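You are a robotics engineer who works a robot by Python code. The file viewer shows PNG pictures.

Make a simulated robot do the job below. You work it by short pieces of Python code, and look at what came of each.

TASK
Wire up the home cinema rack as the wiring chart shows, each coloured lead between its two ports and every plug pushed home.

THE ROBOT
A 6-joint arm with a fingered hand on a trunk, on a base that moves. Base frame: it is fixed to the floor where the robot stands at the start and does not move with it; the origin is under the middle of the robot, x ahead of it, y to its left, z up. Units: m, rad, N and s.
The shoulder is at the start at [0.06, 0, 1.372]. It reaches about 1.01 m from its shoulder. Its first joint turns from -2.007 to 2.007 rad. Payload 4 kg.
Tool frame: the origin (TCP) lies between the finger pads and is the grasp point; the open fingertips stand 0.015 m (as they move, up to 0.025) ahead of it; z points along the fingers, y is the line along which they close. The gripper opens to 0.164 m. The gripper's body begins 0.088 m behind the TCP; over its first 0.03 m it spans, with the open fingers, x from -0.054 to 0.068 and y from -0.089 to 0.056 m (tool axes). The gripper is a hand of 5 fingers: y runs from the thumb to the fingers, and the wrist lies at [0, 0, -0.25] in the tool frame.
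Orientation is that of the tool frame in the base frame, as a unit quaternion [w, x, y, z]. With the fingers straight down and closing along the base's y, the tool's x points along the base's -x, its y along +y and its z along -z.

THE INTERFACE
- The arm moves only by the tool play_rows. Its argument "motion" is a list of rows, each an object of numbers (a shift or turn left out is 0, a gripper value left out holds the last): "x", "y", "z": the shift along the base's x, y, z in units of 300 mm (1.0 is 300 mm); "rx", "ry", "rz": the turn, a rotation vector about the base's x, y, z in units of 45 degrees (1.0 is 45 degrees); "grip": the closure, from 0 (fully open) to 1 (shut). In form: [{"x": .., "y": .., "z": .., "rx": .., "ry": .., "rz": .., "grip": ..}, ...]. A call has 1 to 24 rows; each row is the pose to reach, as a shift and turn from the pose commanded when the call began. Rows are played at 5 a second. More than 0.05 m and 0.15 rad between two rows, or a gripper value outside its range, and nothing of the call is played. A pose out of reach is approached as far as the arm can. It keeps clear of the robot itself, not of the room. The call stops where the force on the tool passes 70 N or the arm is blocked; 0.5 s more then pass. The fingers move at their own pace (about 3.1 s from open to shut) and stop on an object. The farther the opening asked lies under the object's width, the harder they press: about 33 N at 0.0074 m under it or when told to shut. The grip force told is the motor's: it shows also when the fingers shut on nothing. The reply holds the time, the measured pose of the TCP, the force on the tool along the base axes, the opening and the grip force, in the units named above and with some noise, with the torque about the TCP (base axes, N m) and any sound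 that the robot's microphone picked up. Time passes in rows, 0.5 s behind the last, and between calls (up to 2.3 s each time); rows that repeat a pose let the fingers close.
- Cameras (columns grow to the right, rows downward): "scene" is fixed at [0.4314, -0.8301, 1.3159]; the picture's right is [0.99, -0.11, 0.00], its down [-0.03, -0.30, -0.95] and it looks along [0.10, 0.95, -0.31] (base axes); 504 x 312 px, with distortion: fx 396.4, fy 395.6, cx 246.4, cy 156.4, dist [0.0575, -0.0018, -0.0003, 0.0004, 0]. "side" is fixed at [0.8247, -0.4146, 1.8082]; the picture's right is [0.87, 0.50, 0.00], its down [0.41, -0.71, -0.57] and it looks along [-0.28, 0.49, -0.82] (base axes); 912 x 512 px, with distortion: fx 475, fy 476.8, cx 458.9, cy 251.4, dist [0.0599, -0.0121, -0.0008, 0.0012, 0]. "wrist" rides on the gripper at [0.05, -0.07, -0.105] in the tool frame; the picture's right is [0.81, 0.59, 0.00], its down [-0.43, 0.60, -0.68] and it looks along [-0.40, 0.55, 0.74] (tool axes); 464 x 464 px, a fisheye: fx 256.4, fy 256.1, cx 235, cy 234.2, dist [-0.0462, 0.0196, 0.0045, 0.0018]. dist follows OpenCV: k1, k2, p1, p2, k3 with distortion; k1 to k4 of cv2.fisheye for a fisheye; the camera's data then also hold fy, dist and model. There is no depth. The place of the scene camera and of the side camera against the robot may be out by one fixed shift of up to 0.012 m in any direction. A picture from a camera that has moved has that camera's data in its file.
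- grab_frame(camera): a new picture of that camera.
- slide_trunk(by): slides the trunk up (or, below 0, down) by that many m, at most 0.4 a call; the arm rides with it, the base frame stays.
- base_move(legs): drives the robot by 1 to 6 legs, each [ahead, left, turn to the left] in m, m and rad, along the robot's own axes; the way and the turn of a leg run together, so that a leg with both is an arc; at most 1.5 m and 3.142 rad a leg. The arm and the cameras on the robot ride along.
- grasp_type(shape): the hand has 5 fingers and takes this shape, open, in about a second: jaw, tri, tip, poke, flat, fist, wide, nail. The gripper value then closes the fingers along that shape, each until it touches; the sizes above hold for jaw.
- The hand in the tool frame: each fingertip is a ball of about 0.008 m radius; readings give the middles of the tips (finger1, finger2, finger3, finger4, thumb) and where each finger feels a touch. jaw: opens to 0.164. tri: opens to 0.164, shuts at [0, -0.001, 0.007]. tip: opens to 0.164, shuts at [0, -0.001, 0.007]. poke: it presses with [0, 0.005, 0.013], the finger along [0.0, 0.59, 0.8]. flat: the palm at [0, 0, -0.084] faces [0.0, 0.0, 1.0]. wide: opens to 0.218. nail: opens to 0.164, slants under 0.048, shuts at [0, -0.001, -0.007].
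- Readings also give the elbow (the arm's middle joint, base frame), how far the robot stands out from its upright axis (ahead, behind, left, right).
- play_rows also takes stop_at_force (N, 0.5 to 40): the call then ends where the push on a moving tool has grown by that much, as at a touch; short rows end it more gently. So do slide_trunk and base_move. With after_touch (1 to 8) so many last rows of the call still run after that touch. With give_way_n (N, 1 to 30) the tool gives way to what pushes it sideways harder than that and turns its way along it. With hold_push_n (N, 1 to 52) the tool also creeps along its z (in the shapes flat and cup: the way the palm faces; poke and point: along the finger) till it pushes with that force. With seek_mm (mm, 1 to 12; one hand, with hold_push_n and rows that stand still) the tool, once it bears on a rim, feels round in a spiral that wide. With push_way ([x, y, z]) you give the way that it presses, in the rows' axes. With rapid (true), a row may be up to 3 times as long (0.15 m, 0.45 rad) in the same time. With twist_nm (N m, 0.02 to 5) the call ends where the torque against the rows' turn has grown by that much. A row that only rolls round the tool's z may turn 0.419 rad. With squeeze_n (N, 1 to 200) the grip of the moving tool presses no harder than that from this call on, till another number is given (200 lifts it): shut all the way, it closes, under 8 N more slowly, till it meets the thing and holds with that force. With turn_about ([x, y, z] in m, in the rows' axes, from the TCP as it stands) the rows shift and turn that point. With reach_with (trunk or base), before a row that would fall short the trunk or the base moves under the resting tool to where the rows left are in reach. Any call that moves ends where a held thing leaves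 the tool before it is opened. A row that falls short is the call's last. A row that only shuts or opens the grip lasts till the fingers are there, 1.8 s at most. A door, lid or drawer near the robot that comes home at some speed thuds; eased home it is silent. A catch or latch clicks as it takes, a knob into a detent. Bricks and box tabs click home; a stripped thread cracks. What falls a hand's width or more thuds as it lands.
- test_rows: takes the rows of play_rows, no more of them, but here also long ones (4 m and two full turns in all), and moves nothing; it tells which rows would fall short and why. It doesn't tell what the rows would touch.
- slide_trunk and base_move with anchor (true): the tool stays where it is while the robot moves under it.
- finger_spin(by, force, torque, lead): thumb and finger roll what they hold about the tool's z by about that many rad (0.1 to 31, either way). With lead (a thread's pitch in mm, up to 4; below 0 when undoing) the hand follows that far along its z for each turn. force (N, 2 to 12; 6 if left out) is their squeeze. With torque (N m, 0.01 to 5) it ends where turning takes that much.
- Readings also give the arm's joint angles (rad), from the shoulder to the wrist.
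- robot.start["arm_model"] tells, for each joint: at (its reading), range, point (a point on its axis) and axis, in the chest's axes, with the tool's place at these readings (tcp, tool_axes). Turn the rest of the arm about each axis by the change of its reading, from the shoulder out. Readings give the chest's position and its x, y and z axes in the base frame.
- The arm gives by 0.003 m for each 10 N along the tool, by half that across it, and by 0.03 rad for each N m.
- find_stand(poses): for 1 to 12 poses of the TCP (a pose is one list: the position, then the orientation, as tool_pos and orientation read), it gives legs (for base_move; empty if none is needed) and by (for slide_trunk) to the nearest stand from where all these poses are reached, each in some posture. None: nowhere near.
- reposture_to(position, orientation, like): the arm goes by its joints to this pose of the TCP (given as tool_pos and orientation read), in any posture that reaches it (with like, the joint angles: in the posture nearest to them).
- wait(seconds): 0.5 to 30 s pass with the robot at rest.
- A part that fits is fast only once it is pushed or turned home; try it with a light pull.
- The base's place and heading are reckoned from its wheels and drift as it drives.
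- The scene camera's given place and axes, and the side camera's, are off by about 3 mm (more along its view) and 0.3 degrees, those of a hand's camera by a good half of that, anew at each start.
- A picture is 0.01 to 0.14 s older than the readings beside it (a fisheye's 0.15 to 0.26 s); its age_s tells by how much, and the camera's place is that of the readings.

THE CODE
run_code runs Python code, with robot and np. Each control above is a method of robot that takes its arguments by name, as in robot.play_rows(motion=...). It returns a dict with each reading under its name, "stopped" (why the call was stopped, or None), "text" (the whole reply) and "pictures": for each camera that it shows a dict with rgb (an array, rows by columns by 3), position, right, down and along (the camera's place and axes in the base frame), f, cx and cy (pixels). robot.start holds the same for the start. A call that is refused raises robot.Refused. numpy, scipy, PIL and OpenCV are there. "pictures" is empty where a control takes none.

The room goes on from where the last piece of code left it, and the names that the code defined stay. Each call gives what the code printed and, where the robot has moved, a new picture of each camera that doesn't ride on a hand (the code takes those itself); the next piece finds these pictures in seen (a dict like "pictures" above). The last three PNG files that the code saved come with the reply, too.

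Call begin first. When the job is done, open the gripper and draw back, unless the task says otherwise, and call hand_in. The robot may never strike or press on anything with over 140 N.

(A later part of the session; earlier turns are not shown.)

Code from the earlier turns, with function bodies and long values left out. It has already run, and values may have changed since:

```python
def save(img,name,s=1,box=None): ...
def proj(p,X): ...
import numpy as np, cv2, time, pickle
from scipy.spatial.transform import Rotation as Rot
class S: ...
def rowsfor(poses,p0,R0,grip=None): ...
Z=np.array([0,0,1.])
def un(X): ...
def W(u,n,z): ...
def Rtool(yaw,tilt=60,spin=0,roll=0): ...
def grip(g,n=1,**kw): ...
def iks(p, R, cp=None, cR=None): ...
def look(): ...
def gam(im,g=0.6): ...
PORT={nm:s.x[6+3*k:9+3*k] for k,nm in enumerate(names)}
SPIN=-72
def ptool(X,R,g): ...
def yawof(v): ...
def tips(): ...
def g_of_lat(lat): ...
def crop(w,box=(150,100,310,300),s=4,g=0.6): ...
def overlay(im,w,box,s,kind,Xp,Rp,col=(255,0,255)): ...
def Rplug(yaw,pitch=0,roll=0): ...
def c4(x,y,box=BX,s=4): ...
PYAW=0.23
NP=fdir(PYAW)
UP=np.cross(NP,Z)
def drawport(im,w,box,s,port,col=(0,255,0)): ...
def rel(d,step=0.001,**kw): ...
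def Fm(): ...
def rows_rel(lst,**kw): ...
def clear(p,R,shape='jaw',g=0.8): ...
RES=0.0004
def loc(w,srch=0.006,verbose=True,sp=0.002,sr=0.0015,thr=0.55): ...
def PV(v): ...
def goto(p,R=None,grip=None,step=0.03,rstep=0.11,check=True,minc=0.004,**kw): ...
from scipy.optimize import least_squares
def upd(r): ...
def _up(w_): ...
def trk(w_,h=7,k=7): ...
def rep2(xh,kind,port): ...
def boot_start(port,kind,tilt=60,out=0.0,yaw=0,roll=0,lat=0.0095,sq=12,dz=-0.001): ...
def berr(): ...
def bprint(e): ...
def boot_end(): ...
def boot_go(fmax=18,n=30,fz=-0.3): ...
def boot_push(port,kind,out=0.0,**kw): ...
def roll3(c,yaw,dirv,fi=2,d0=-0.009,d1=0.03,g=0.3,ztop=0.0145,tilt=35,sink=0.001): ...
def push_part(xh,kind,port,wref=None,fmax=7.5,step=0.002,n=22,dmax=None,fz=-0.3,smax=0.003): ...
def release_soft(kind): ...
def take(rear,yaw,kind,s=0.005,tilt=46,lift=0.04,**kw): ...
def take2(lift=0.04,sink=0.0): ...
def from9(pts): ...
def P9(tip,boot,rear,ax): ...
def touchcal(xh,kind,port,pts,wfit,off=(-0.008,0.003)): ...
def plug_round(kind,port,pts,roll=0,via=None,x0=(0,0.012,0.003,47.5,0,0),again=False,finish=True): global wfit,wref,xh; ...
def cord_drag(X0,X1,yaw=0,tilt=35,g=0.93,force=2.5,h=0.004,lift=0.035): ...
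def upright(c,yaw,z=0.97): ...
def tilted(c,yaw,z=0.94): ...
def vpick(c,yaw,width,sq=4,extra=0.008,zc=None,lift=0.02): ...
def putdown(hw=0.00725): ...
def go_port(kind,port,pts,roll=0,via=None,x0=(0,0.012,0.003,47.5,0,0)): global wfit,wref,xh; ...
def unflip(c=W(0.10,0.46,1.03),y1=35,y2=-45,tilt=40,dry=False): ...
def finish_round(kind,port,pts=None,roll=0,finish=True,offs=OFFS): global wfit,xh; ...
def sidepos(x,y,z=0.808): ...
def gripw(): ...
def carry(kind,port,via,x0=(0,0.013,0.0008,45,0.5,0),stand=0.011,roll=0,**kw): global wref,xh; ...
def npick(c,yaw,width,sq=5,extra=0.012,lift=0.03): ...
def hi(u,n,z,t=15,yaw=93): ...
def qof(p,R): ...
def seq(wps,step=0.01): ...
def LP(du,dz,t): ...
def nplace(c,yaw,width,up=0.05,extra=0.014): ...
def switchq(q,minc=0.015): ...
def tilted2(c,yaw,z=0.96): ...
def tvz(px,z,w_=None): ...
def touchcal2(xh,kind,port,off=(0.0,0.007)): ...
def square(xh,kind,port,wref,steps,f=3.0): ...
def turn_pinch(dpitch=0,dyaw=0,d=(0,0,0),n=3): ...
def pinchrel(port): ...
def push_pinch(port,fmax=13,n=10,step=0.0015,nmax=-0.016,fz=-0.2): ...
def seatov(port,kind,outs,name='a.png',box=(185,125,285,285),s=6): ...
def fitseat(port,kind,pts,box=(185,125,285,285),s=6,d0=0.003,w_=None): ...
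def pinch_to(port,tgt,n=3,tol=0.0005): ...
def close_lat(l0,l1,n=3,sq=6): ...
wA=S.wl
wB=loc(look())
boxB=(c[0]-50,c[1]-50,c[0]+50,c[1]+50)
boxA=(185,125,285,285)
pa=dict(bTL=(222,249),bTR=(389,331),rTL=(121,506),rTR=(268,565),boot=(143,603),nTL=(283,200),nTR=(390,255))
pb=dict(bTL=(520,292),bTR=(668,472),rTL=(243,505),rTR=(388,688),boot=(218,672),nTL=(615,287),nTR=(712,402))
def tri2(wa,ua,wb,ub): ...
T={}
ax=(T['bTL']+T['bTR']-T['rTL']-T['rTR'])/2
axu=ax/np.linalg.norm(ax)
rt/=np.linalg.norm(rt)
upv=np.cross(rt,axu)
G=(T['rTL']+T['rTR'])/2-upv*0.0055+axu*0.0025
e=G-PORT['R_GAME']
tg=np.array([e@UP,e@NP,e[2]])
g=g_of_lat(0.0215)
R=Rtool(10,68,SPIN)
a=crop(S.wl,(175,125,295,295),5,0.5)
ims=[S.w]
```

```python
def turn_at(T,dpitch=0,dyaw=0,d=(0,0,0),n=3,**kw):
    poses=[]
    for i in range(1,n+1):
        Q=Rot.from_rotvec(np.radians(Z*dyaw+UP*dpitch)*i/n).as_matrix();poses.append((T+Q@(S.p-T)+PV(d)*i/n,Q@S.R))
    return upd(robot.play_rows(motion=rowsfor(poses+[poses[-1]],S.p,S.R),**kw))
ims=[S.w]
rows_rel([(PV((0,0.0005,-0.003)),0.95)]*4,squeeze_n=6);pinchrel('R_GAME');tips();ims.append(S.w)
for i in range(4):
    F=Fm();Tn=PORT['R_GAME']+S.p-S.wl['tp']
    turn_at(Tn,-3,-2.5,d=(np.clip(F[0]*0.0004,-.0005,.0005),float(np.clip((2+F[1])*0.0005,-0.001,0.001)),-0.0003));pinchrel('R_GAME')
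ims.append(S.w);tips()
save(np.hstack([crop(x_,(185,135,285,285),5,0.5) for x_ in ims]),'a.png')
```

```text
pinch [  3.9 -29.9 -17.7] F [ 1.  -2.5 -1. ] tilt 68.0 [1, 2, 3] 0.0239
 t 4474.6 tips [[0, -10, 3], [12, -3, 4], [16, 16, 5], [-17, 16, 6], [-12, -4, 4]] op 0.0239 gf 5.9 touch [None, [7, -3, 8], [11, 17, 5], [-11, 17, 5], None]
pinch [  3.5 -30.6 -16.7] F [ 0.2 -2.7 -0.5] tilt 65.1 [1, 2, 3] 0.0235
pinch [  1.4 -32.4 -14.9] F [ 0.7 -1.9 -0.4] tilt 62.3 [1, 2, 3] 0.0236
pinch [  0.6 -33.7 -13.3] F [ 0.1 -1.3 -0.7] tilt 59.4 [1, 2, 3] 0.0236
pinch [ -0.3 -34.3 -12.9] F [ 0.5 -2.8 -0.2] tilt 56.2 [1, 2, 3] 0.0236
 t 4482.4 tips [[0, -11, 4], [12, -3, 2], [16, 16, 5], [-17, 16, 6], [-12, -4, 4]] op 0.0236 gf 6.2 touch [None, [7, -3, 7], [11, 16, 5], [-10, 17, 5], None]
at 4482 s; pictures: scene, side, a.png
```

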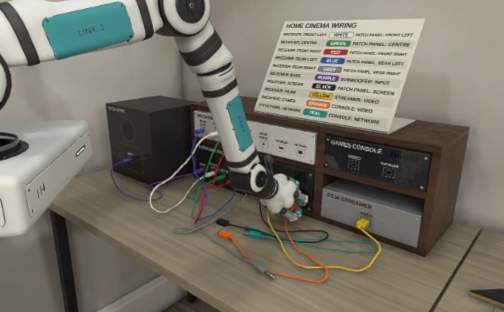

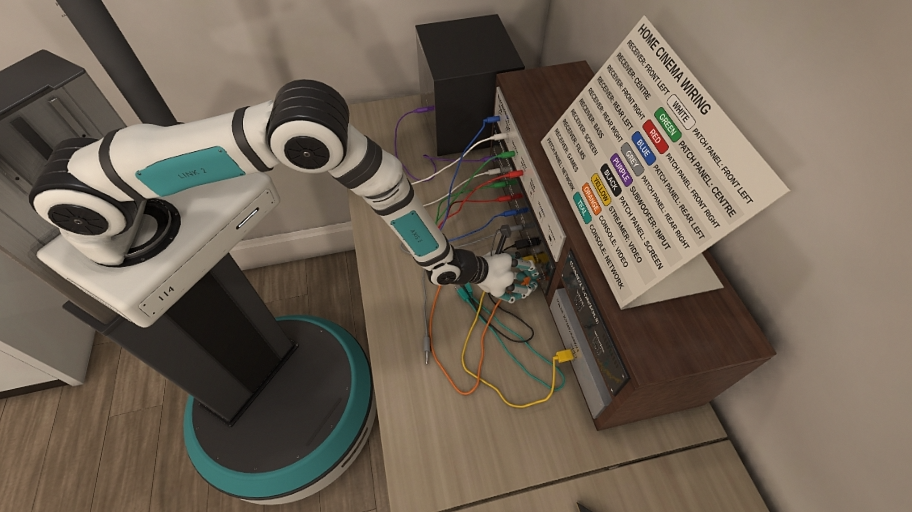

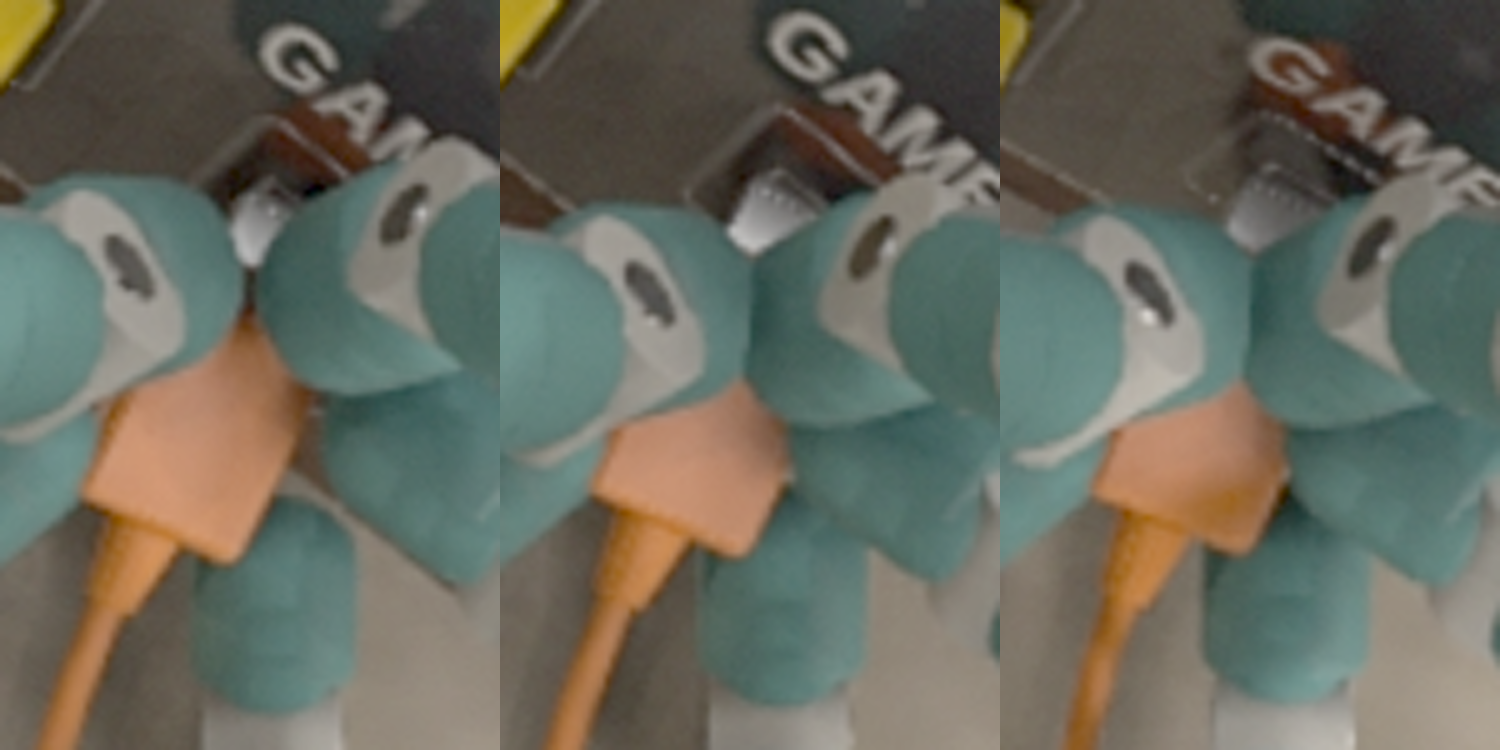

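```python
ims=[]
for i in range(6):
    e=pinchrel('R_GAME');F=Fm()
    if e[2]>-0.0015: break
    dz=min(0.0025,-e[2]);dn=dz*e[2]/0.036
    rows_rel([(PV((np.clip(-e@UP*0.5,-.0005,.0005),dn+float(np.clip((3+F[1])*0.0005,-0.001,0.001)),dz))*k/3,None) for k in (1,2,3,3)])
    if i%2==1: ims.append(look())
pinchrel('R_GAME');tips()
save(np.hstack([crop(x_,(185,135,285,285),5,0.5) for x_ in ims]),'a.png')
```

```text
pinch [ -0.3 -34.3 -12.9] F [ 0.3 -3.4  0.1] tilt 56.2 [1, 2, 3] 0.0236
pinch [ -0.5 -35.  -11.4] F [-0.3 -1.5 -0.6] tilt 56.3 [2, 3] 0.0236
pinch [ -0.2 -35.1  -8.4] F [ 0.  -0.7 -0.3] tilt 56.3 [2, 3] 0.0235
pinch [ -0.2 -35.3  -6.5] F [-0.1 -3.6 -1.4] tilt 56.1 [2, 3] 0.0235
pinch [ -0.2 -35.8  -3.9] F [-0.3 -1.3 -0.7] tilt 56.2 [2, 3] 0.0235
pinch [ -0.3 -35.9  -2.2] F [ 0.1 -3.3 -1.2] tilt 56.2 [2, 3] 0.0235
pinch [ -1.  -35.3   0.4] F [-0.2 -4.2 -0.8] tilt 56.1 [2, 3] 0.0235
 t 4496.8 tips [[0, -9, 3], [11, -2, 3], [16, 15, 5], [-17, 16, 5], [-12, -4, 4]] op 0.0235 gf 6.5 touch [None, None, [10, 15, 5], [-11, 17, 5], None]
at 4497 s; pictures: scene, side, a.png
```

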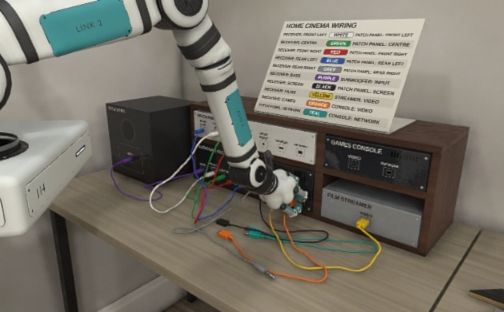

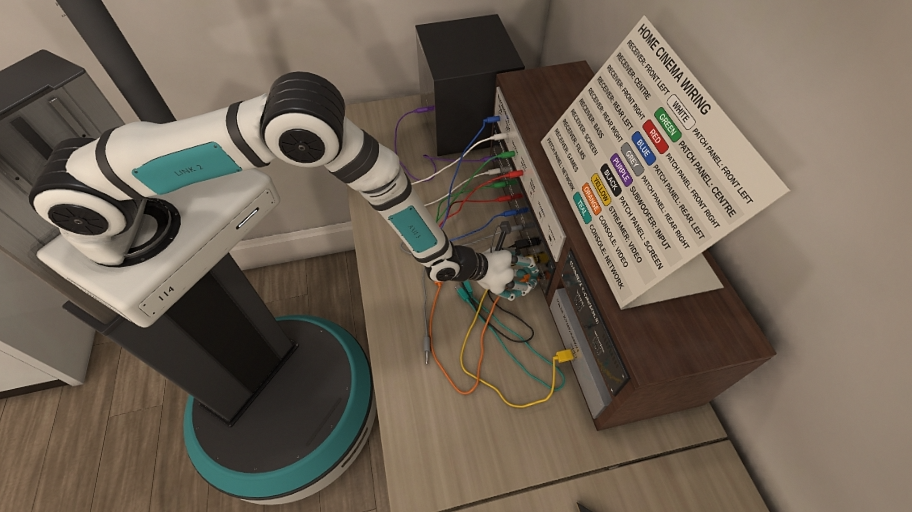

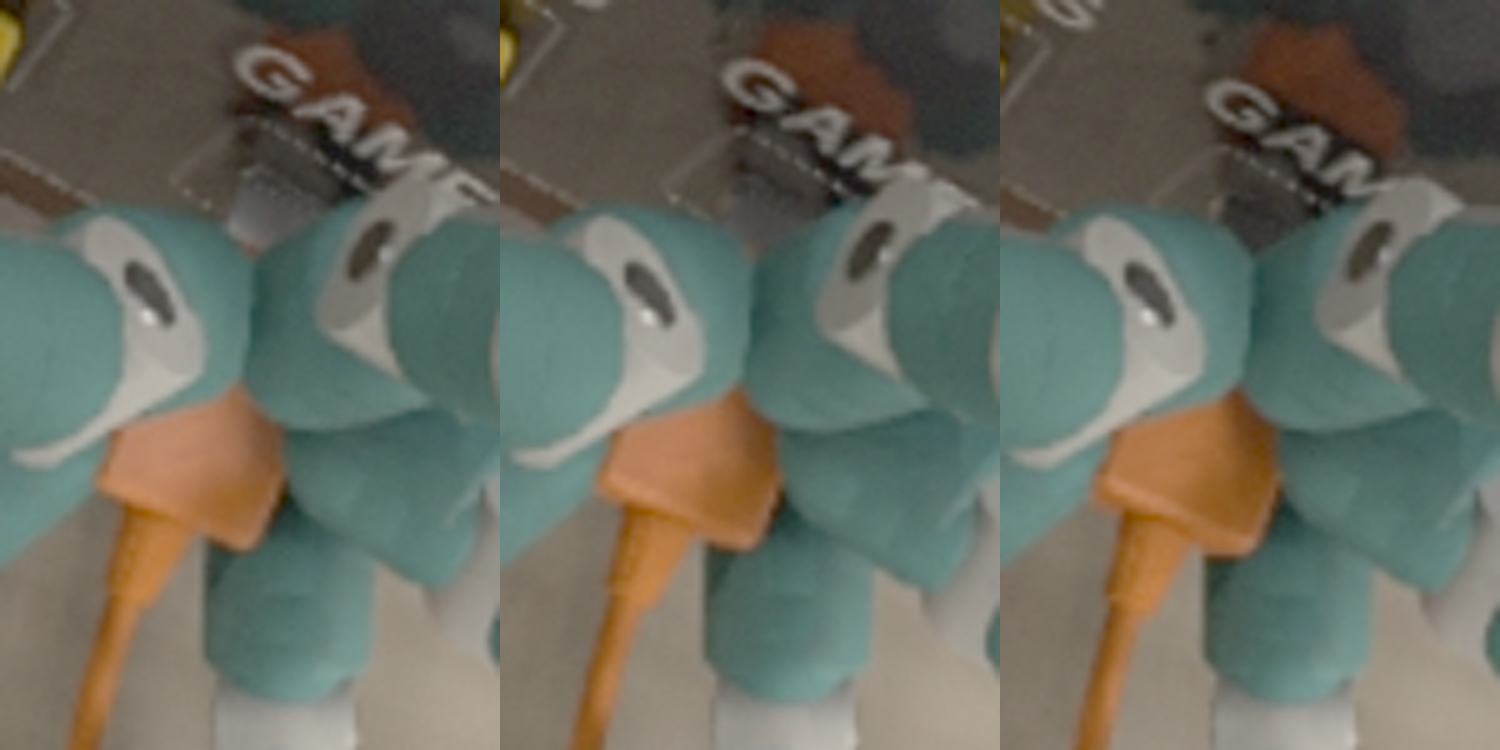

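```python
pinchrel('R_GAME');box=(195,140,275,270);s=7
a=crop(S.wl,box,s,0.45);b=drawport(overlay(a,S.wl,box,s,'hdmi',PORT['R_GAME']-NP*(0.031+0.0075),Rplug(PYAW)),S.wl,box,s,'R_GAME');save(np.hstack([a,b]),'a.png')
```

```text
pinch [ -1.  -35.3   0.4] F [-0.8 -4.2 -1.2] tilt 56.1 [2, 3] 0.0235
at 4500 s; pictures: scene, side, a.png
```

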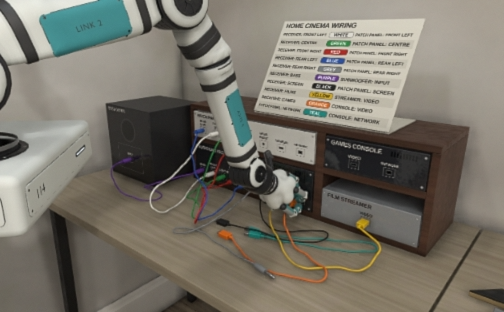

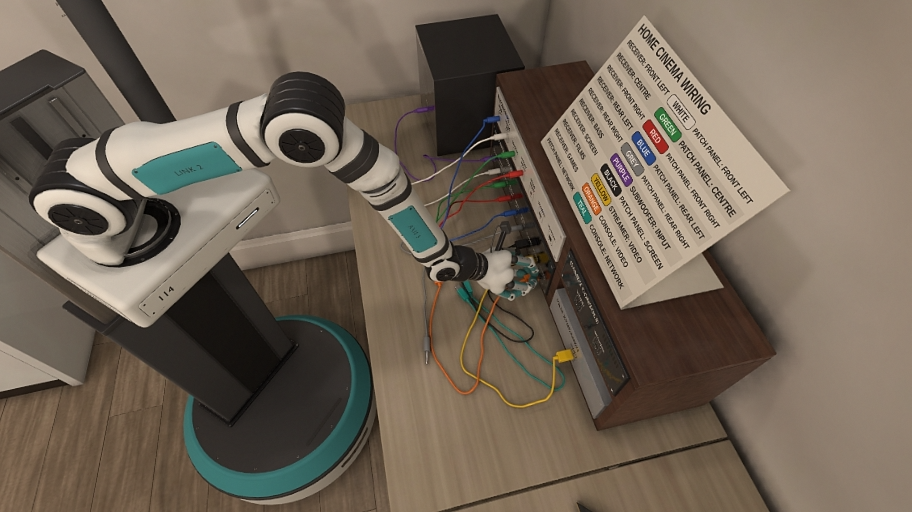

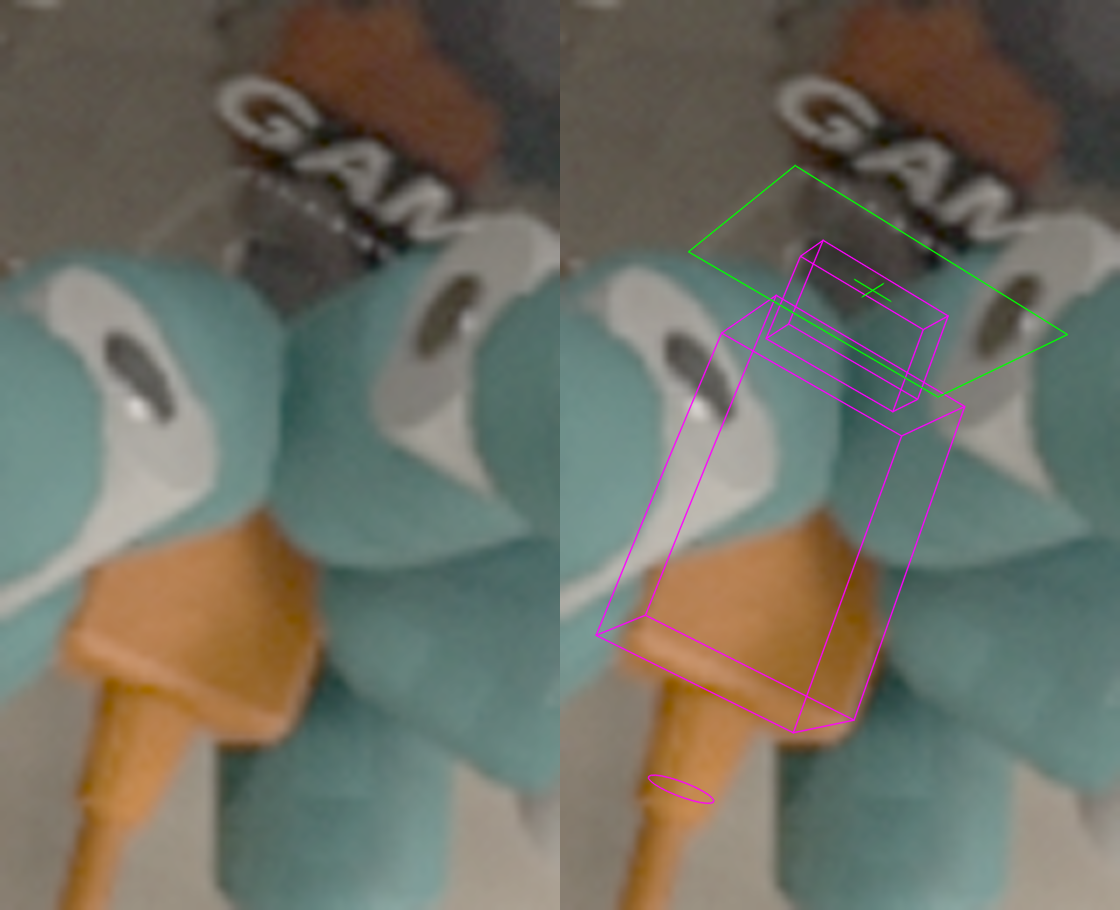

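```python
rows_rel([(PV((0.0002,-0.0005,-0.0015)),1.0),(PV((0.0005,-0.001,-0.003)),1.0)]+[(PV((0.0005,-0.001,-0.003)),1.0)]*3,squeeze_n=10);e=pinchrel('R_GAME');tips()
rows_rel([(PV((-e@UP*0.7,0,-e[2]*0.7)),None)]*3);pinchrel('R_GAME')
print(push_pinch('R_GAME',fmax=7,n=4,step=0.0012))
```

```text
pinch [ -1.2 -36.    1.1] F [ 0.4 -3.6 -0.9] tilt 56.3 [2, 3] 0.0222
 t 4503.6 tips [[1, -8, 2], [10, -2, 3], [15, 14, 3], [-17, 14, 4], [-10, -4, 3]] op 0.0222 gf 9.8 touch [None, None, [10, 14, 4], [-12, 14, 4], None]
pinch [ -0.4 -35.4   0.1] F [-0.7 -2.7  0.1] tilt 56.3 [2, 3] 0.0222
pinch [ -0.4 -35.3  -0. ] F [-0.4 -3.5 -0.1] tilt 56.3 [2, 3] 0.0222
pinch [ -0.3 -35.5   0.2] F [-0.4 -6.3  0.2] tilt 56.1 [2, 3] 0.0224
pinch [ -0.3 -35.5   0.2] F [-0.5 -6.5  0.5] tilt 56.1 [2, 3] 0.0224
pinch [ -0.5 -34.3   0.6] F [-0.8 -9.8 -0.3] tilt 56.2 [2, 3] 0.0224
False
at 4509 s; pictures: scene, side, a.png
```

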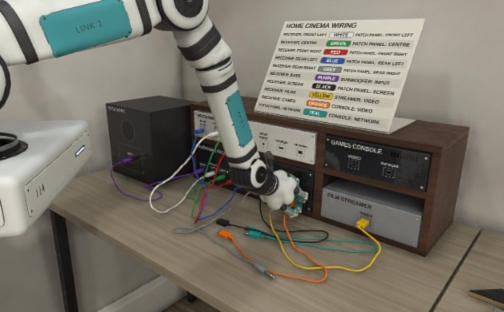

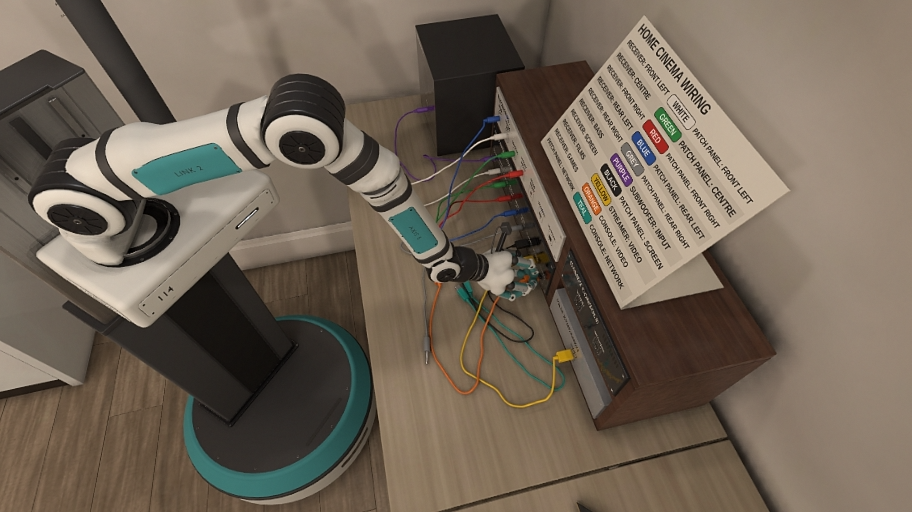

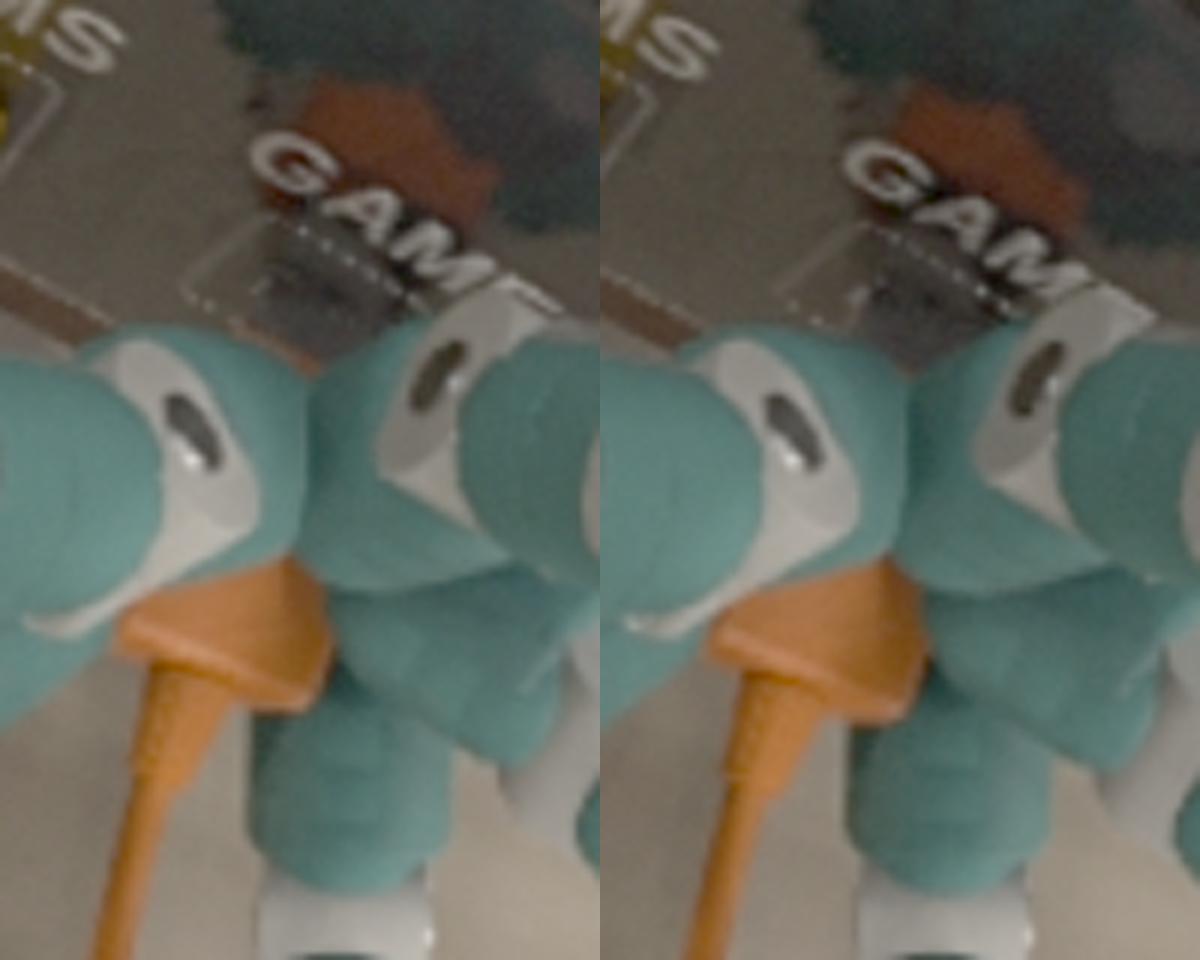

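```python
def turn_at(T,dpitch=0,dyaw=0,droll=0,d=(0,0,0),n=3,**kw):
    poses=[]
    for i in range(1,n+1):
        Q=Rot.from_rotvec(np.radians(Z*dyaw+UP*dpitch+NP*droll)*i/n).as_matrix();poses.append((T+Q@(S.p-T)+PV(d)*i/n,Q@S.R))
    return upd(robot.play_rows(motion=rowsfor(poses+[poses[-1]],S.p,S.R),**kw))
def wiggle(port,steps,f=6.0,stop=None):
    for dp,dy,dr in steps:
        F=Fm();Tn=PORT[port]+S.p-S.wl['tp']
        r=turn_at(Tn,dp,dy,dr,d=(0,float(np.clip((f+F[1])*0.0005,-0.002,0.0015)),0));print((dp,dy,dr),end=' ');e=pinchrel(port)
        if stop is not None and e@NP>stop: return True
    return False
ok=wiggle('R_GAME',[(0,0,0),(0,0,3),(0,0,-3),(0,0,-3),(0,0,3),(0,2.5,0),(0,-2.5,0),(0,-2.5,0),(0,2.5,0),(3,0,0),(-3,0,0),(-3,0,0),(3,0,0)],stop=-0.0328)
save(crop(S.w,(185,125,285,285),6,0.45),'a.png')
```

```text
(0, 0, 0) pinch [ -0.2 -34.7   1.1] F [-0.7 -5.5  0.1] tilt 56.1 [2, 3] 0.0224
(0, 0, 3) pinch [ -0.1 -34.7   0.8] F [-0.5 -6.3 -0. ] tilt 56.2 [2, 3] 0.0224
(0, 0, -3) pinch [  0.4 -34.8   0.4] F [-0.6 -5.8 -0.1] tilt 56.3 [2, 3] 0.0224
(0, 0, -3) pinch [ -0.1 -34.7   1.2] F [-0.3 -5.9 -0.1] tilt 56.2 [2, 3] 0.0222
(0, 0, 3) pinch [ -0.2 -35.2   1. ] F [ 0.1 -1.6  0. ] tilt 56.1 [2, 3] 0.0222
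(0, 2.5, 0) pinch [  0.9 -34.4   0.2] F [ 0.5 -3.3 -0.3] tilt 56.0 [2, 3] 0.0222
(0, -2.5, 0) pinch [  0.8 -34.9   0.1] F [-0.1 -1.2  0.1] tilt 55.9 [2, 3] 0.0221
(0, -2.5, 0) pinch [ -0.1 -35.1   0.3] F [-0.2 -1.   0.1] tilt 55.5 [2, 3] 0.0221
(0, 2.5, 0) pinch [  0.8 -34.8   0.9] F [ 0.3 -1.2 -0.2] tilt 55.2 [2, 3] 0.0221
(3, 0, 0) pinch [  1.1 -34.2  -1.7] F [ 1.6 -4.5  0.5] tilt 58.0 [2, 3] 0.0221
(-3, 0, 0) pinch [  1.2 -34.5  -0.7] F [-0.4 -1.7 -0.2] tilt 57.0 [2, 3] 0.0221
(-3, 0, 0) pinch [  0.4 -34.4   1. ] F [ 0.8 -3.4 -0.3] tilt 53.9 [2, 3] 0.0221
(3, 0, 0) pinch [  0.7 -34.3  -1.2] F [ 0.7 -3.8  0.4] tilt 56.7 [2, 3] 0.0221
at 4531 s; pictures: scene, side, a.png
```

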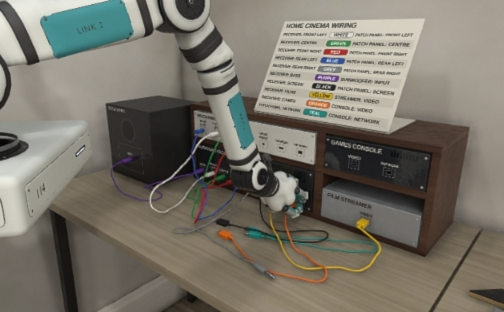

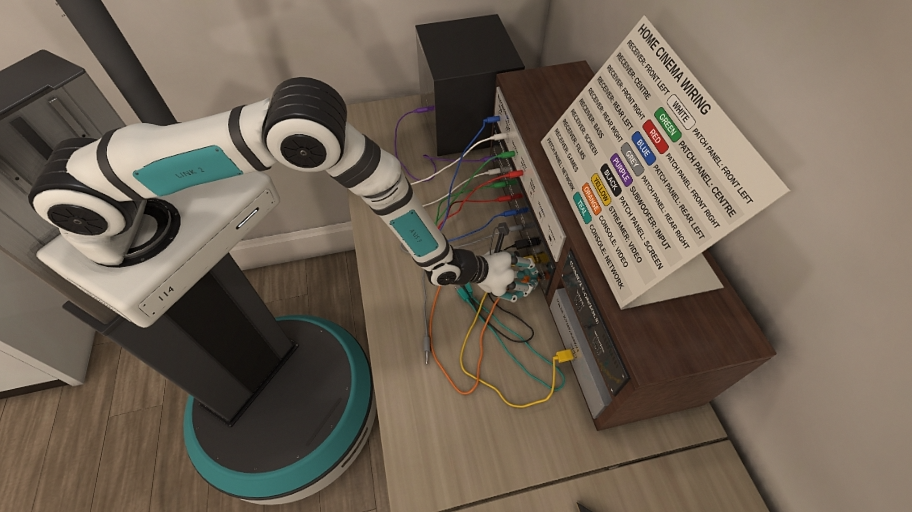

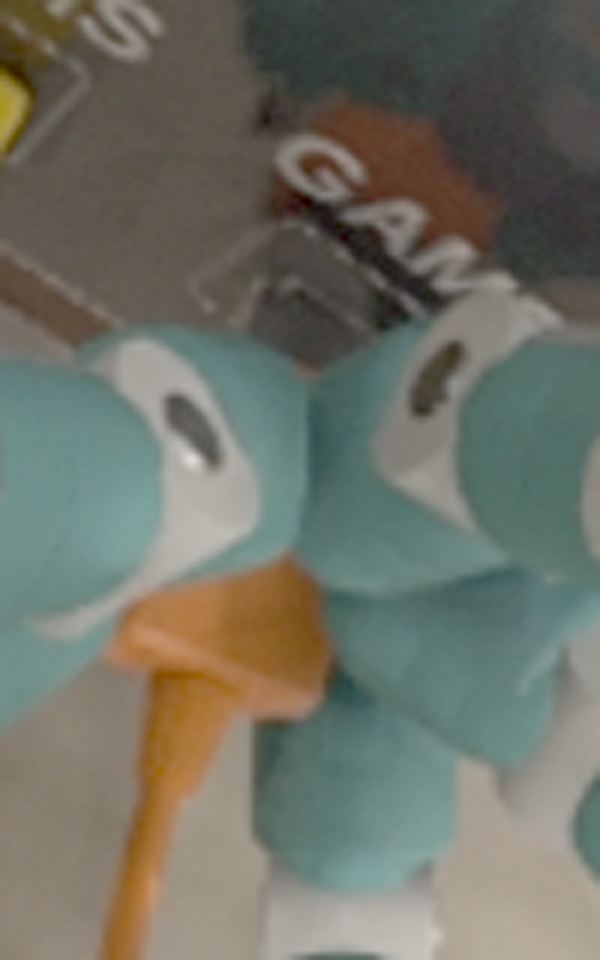

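```python
print(push_pinch('R_GAME',fmax=11.5,n=7,step=0.0012,fz=0.2));tips()
```

```text
pinch [  1.  -34.   -1.2] F [ 0.5 -5.5  0.6] tilt 56.6 [2, 3] 0.0221
pinch [  2.4 -32.4  -1.1] F [ 0.8 -7.5  0.1] tilt 56.5 [2, 3] 0.0222
pinch [  2.8 -32.1  -1.3] F [ 1.1 -8.1  0.6] tilt 56.5 [2, 3] 0.0222
pinch [  3.7 -31.   -1.6] F [ 2.  -9.5  0.9] tilt 56.5 [2, 3] 0.0222
pinch [  3.8 -26.5   0.9] F [ 0.1 -1.1 -0.1] tilt 56.6 [2, 3] 0.0221
pinch [  4.  -26.3   0.5] F [-0.  -3.1  0.9] tilt 56.5 [2, 3] 0.0221
pinch [  3.8 -26.1   0.5] F [ 1.4 -4.2  0.2] tilt 56.3 [2, 3] 0.0221
False
 t 4540.1 tips [[1, -8, 2], [10, -1, 4], [16, 11, 3], [-16, 14, 4], [-10, -4, 3]] op 0.0221 gf 10.8 touch [None, None, [12, 10, 3], [-11, 13, 7], None]
at 4540 s; pictures: scene, side, a.png
```

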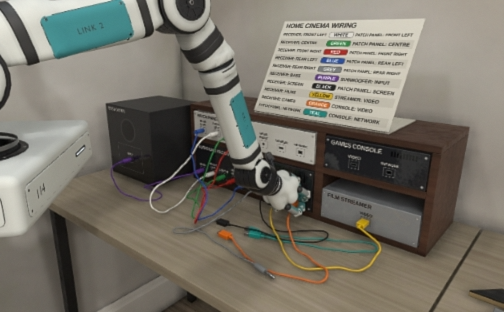

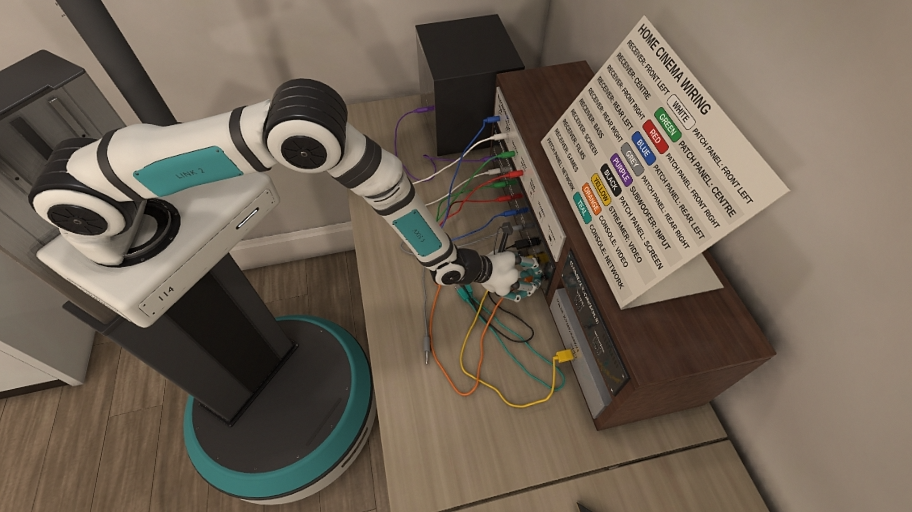

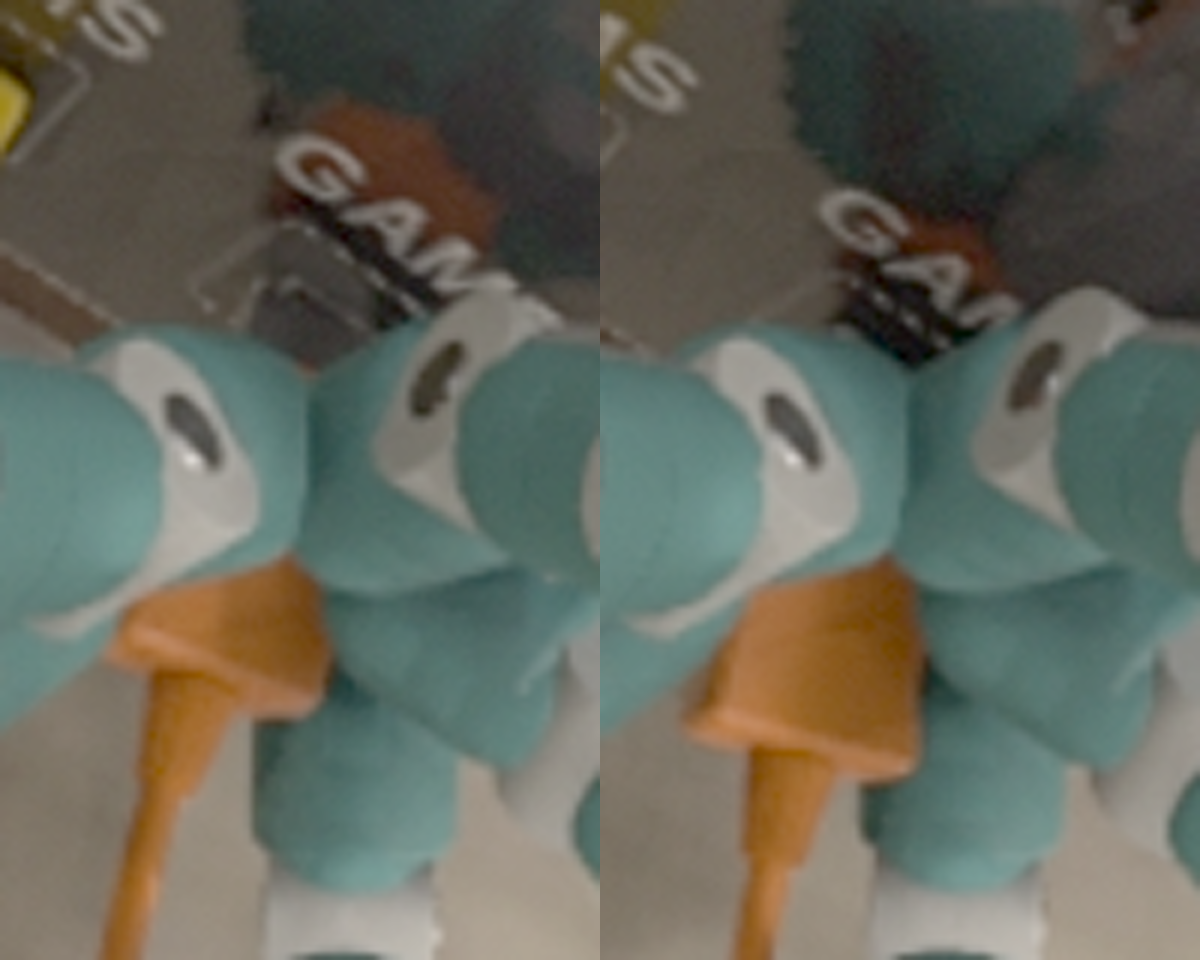

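```python
e=pinchrel('R_GAME')
rows_rel([(PV((-0.0012*k,0.0002*k,0)),None) for k in (1,2,3,3)]);e=pinchrel('R_GAME');ims=[S.w]
F=Fm();rows_rel([(PV((0,(F[1]+3)*0.0004,0)),None)]*3)
rows_rel([(PV((0,0.0005,0.002)),1.0)]*4,squeeze_n=5);pinchrel('R_GAME')
rows_rel([(PV((0,0.0,0.002)),1.0)]*4,squeeze_n=1);pinchrel('R_GAME');tips();ims.append(S.w)
g=g_of_lat(0.0195)
rows_rel([(PV((0,-0.0005,0.001)),g),(PV((0,-0.002,0.002)),g),(PV((0,-0.004,0.003)),g),(PV((0,-0.005,0.003)),g)]);pinchrel('R_GAME')
rel(PV((0,-0.012,0.004)),step=0.003);pinchrel('R_GAME');ims.append(S.w)
save(np.hstack([crop(x_,(185,125,285,285),5,0.5) for x_ in ims]),'a.png')
```

```text
pinch [  3.8 -26.1   0.5] F [ 1.3 -4.5 -0. ] tilt 56.3 [2, 3] 0.0221
pinch [  1.5 -26.2   0.4] F [ 3.8 -7.   0.7] tilt 56.3 [2, 3] 0.0221
pinch [  1.5 -25.8  -0.1] F [ 0.2 -3.9  0.6] tilt 56.5 [2, 3] 0.0224
pinch [  0.3 -26.8  -2.5] F [-0.3 -1.  -0.4] tilt 56.5 [2, 3] 0.0228
 t 4550.2 tips [[0, -16, 5], [15, -4, 7], [16, 18, 6], [-18, 20, 5], [-15, -5, 6]] op 0.0228 gf 0.7 touch [None, None, [10, 19, 5], [-11, 20, 7], None]
pinch [  1.7 -37.6  -8.1] F [ 0.2 -6.8 -1.7] tilt 56.7 [0] 0.0512
pinch [  2.1 -47.5  -3.5] F [ 0.   0.1 -0.6] tilt 56.6 [] 0.0507
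at 4555 s; pictures: scene, side, a.png
```

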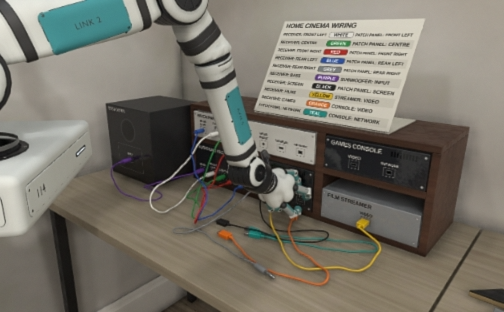

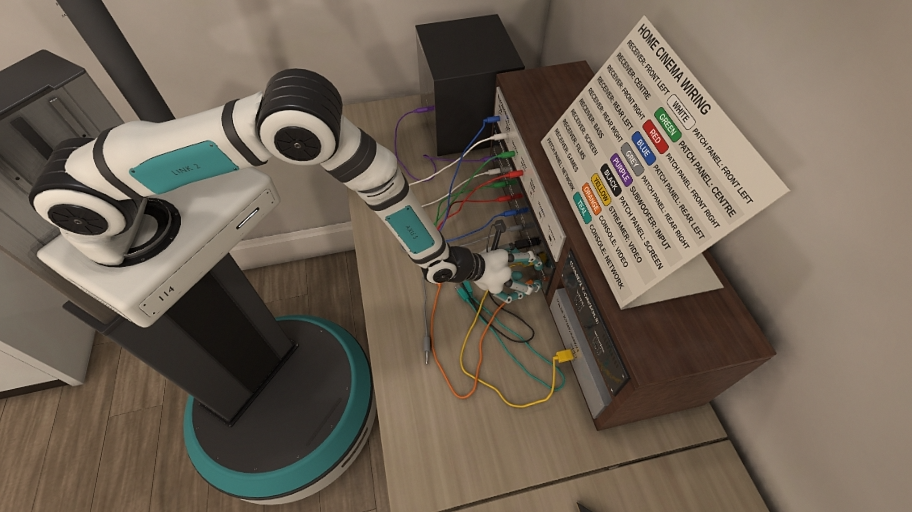

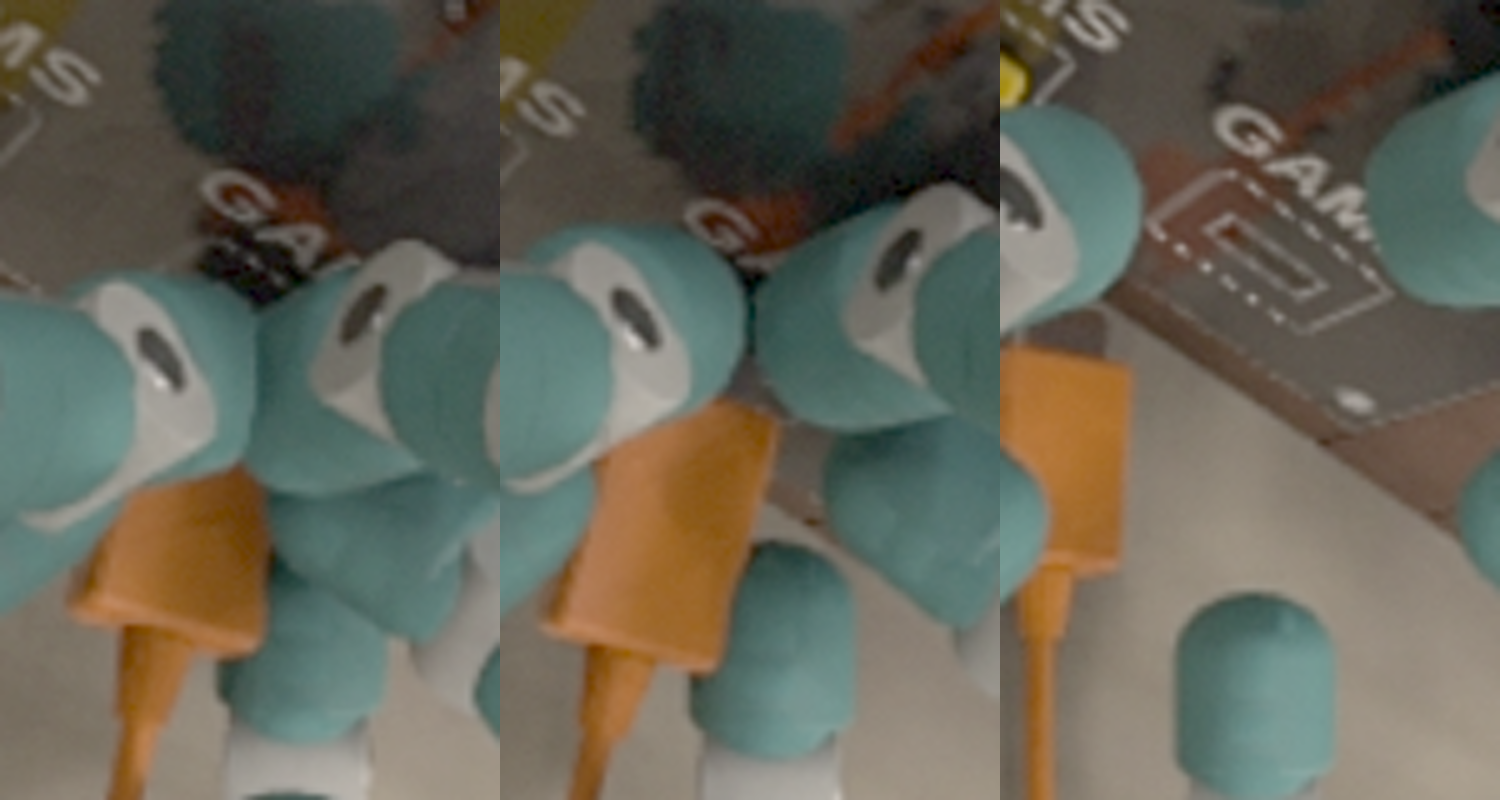

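```python
goto(S.p+PV((0.01,-0.04,0.04)),step=0.015);grip(0.2,2,squeeze_n=6)
def camview(X,dist,R):
    cam=np.array([0.05,-0.07,-0.105]);return X-NP*dist-R@cam
for tilt in (90,100,110):
    R=Rtool(0,tilt,SPIN)
    for dist in (0.125,0.135,0.145):
        p=camview(PORT['P_SCR'],dist,R);c=clear(p,R,g=0.3);s_=iks(p,R);print(tilt,dist,un(p),round(c['rack'],3),round(c['table'],3),s_[-1] if len(s_) else None)
R=Rtool(0,90,SPIN);print(un(R@np.array([0.05,-0.07,-0.105])),un(R@np.array([-0.4,0.55,0.74])))
```

```text
90 0.125 [0.3119 0.6203 0.9232] 0.005 0.05 [-0.6394  1.3187  0.      1.5969 -0.1167 -1.3482  1.9117]
90 0.135 [0.3119 0.6103 0.9232] 0.015 0.05 [-0.6369  1.3101  0.      1.63   -0.1186 -1.3726  1.9093]
90 0.145 [0.312  0.6003 0.9232] 0.025 0.05 [-0.6343  1.3023  0.      1.6622 -0.1207 -1.3968  1.9069]
100 0.125 [0.3119 0.6307 0.9425] -0.014 0.043 [-0.6427  1.3983  0.      1.4878 -0.1089 -1.4932  1.9136]
100 0.135 [0.3119 0.6207 0.9425] -0.004 0.043 [-0.6404  1.3887  0.      1.5228 -0.1111 -1.5185  1.9114]
100 0.145 [0.312  0.6107 0.9425] 0.006 0.043 [-0.6379  1.3799  0.      1.5567 -0.1134 -1.5435  1.9091]
110 0.125 [0.3119 0.6376 0.9633] -0.03 0.022 [-0.6467  1.4776  0.      1.3622 -0.0999 -1.6216  1.9173]
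110 0.135 [0.3119 0.6276 0.9633] -0.02 0.022 [-0.6445  1.4663  0.      1.4    -0.1021 -1.648   1.9152]
110 0.145 [0.312  0.6176 0.9633] -0.01 0.022 [-0.6422  1.4559  0.      1.4366 -0.1045 -1.6741  1.9131]
[-0.0511 -0.105   0.0692] [ 0.3995  0.74   -0.5504]
at 4558 s; pictures: scene, side
```

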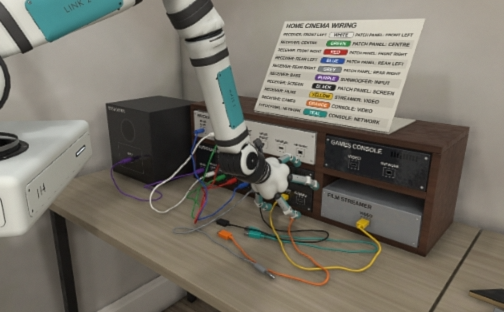

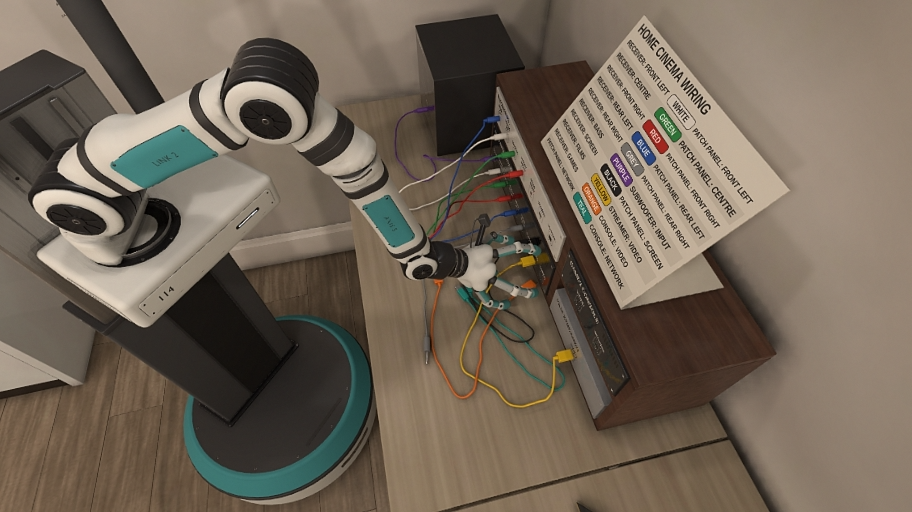

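```python
print(RES)
def superres(ports,n=6,hu=0.016,hz=0.013,res=0.00005):
    acc={p_:[] for p_ in ports}
    for i in range(n):
        rows_rel([(PV((0.0006*np.cos(i*2.1),0,0.0006*np.sin(i*2.1))),None)]*2);wl=loc(look(),verbose=False) or S.w
        for p_ in ports:
            a=np.arange(-hu,hu,res);b=np.arange(hz,-hz,-res);aa,bb=np.meshgrid(a,b);X=PORT[p_]+aa[...,None]*UP+bb[...,None]*Z
            uv=proj(wl,X.reshape(-1,3)).reshape(aa.shape+(2,)).astype(np.float32);acc[p_].append(cv2.remap(wl['rgb'],uv[...,0],uv[...,1],cv2.INTER_LANCZOS4).astype(np.float32))
    return {p_:np.clip(np.mean(v,0),0,255).astype(np.uint8) for p_,v in acc.items()}
R=Rtool(0,86,SPIN);goto(W(0.33,0.54,0.93),Rtool(0,75,SPIN),step=0.02,grip=0.2)
goto(camview(PORT['P_SCR'],0.138,R),R,step=0.015);o1=superres(['P_SCR'])
goto(camview(PORT['P_NET'],0.138,R),R,step=0.015);o2=superres(['P_NET'])
save(np.hstack([gam(o1['P_SCR'],0.5),gam(o2['P_NET'],0.5)]),'a.png');save(S.w['rgb'],'b.png')
```

```text
0.0004
at 4575 s; pictures: scene, side, a.png, b.png
```

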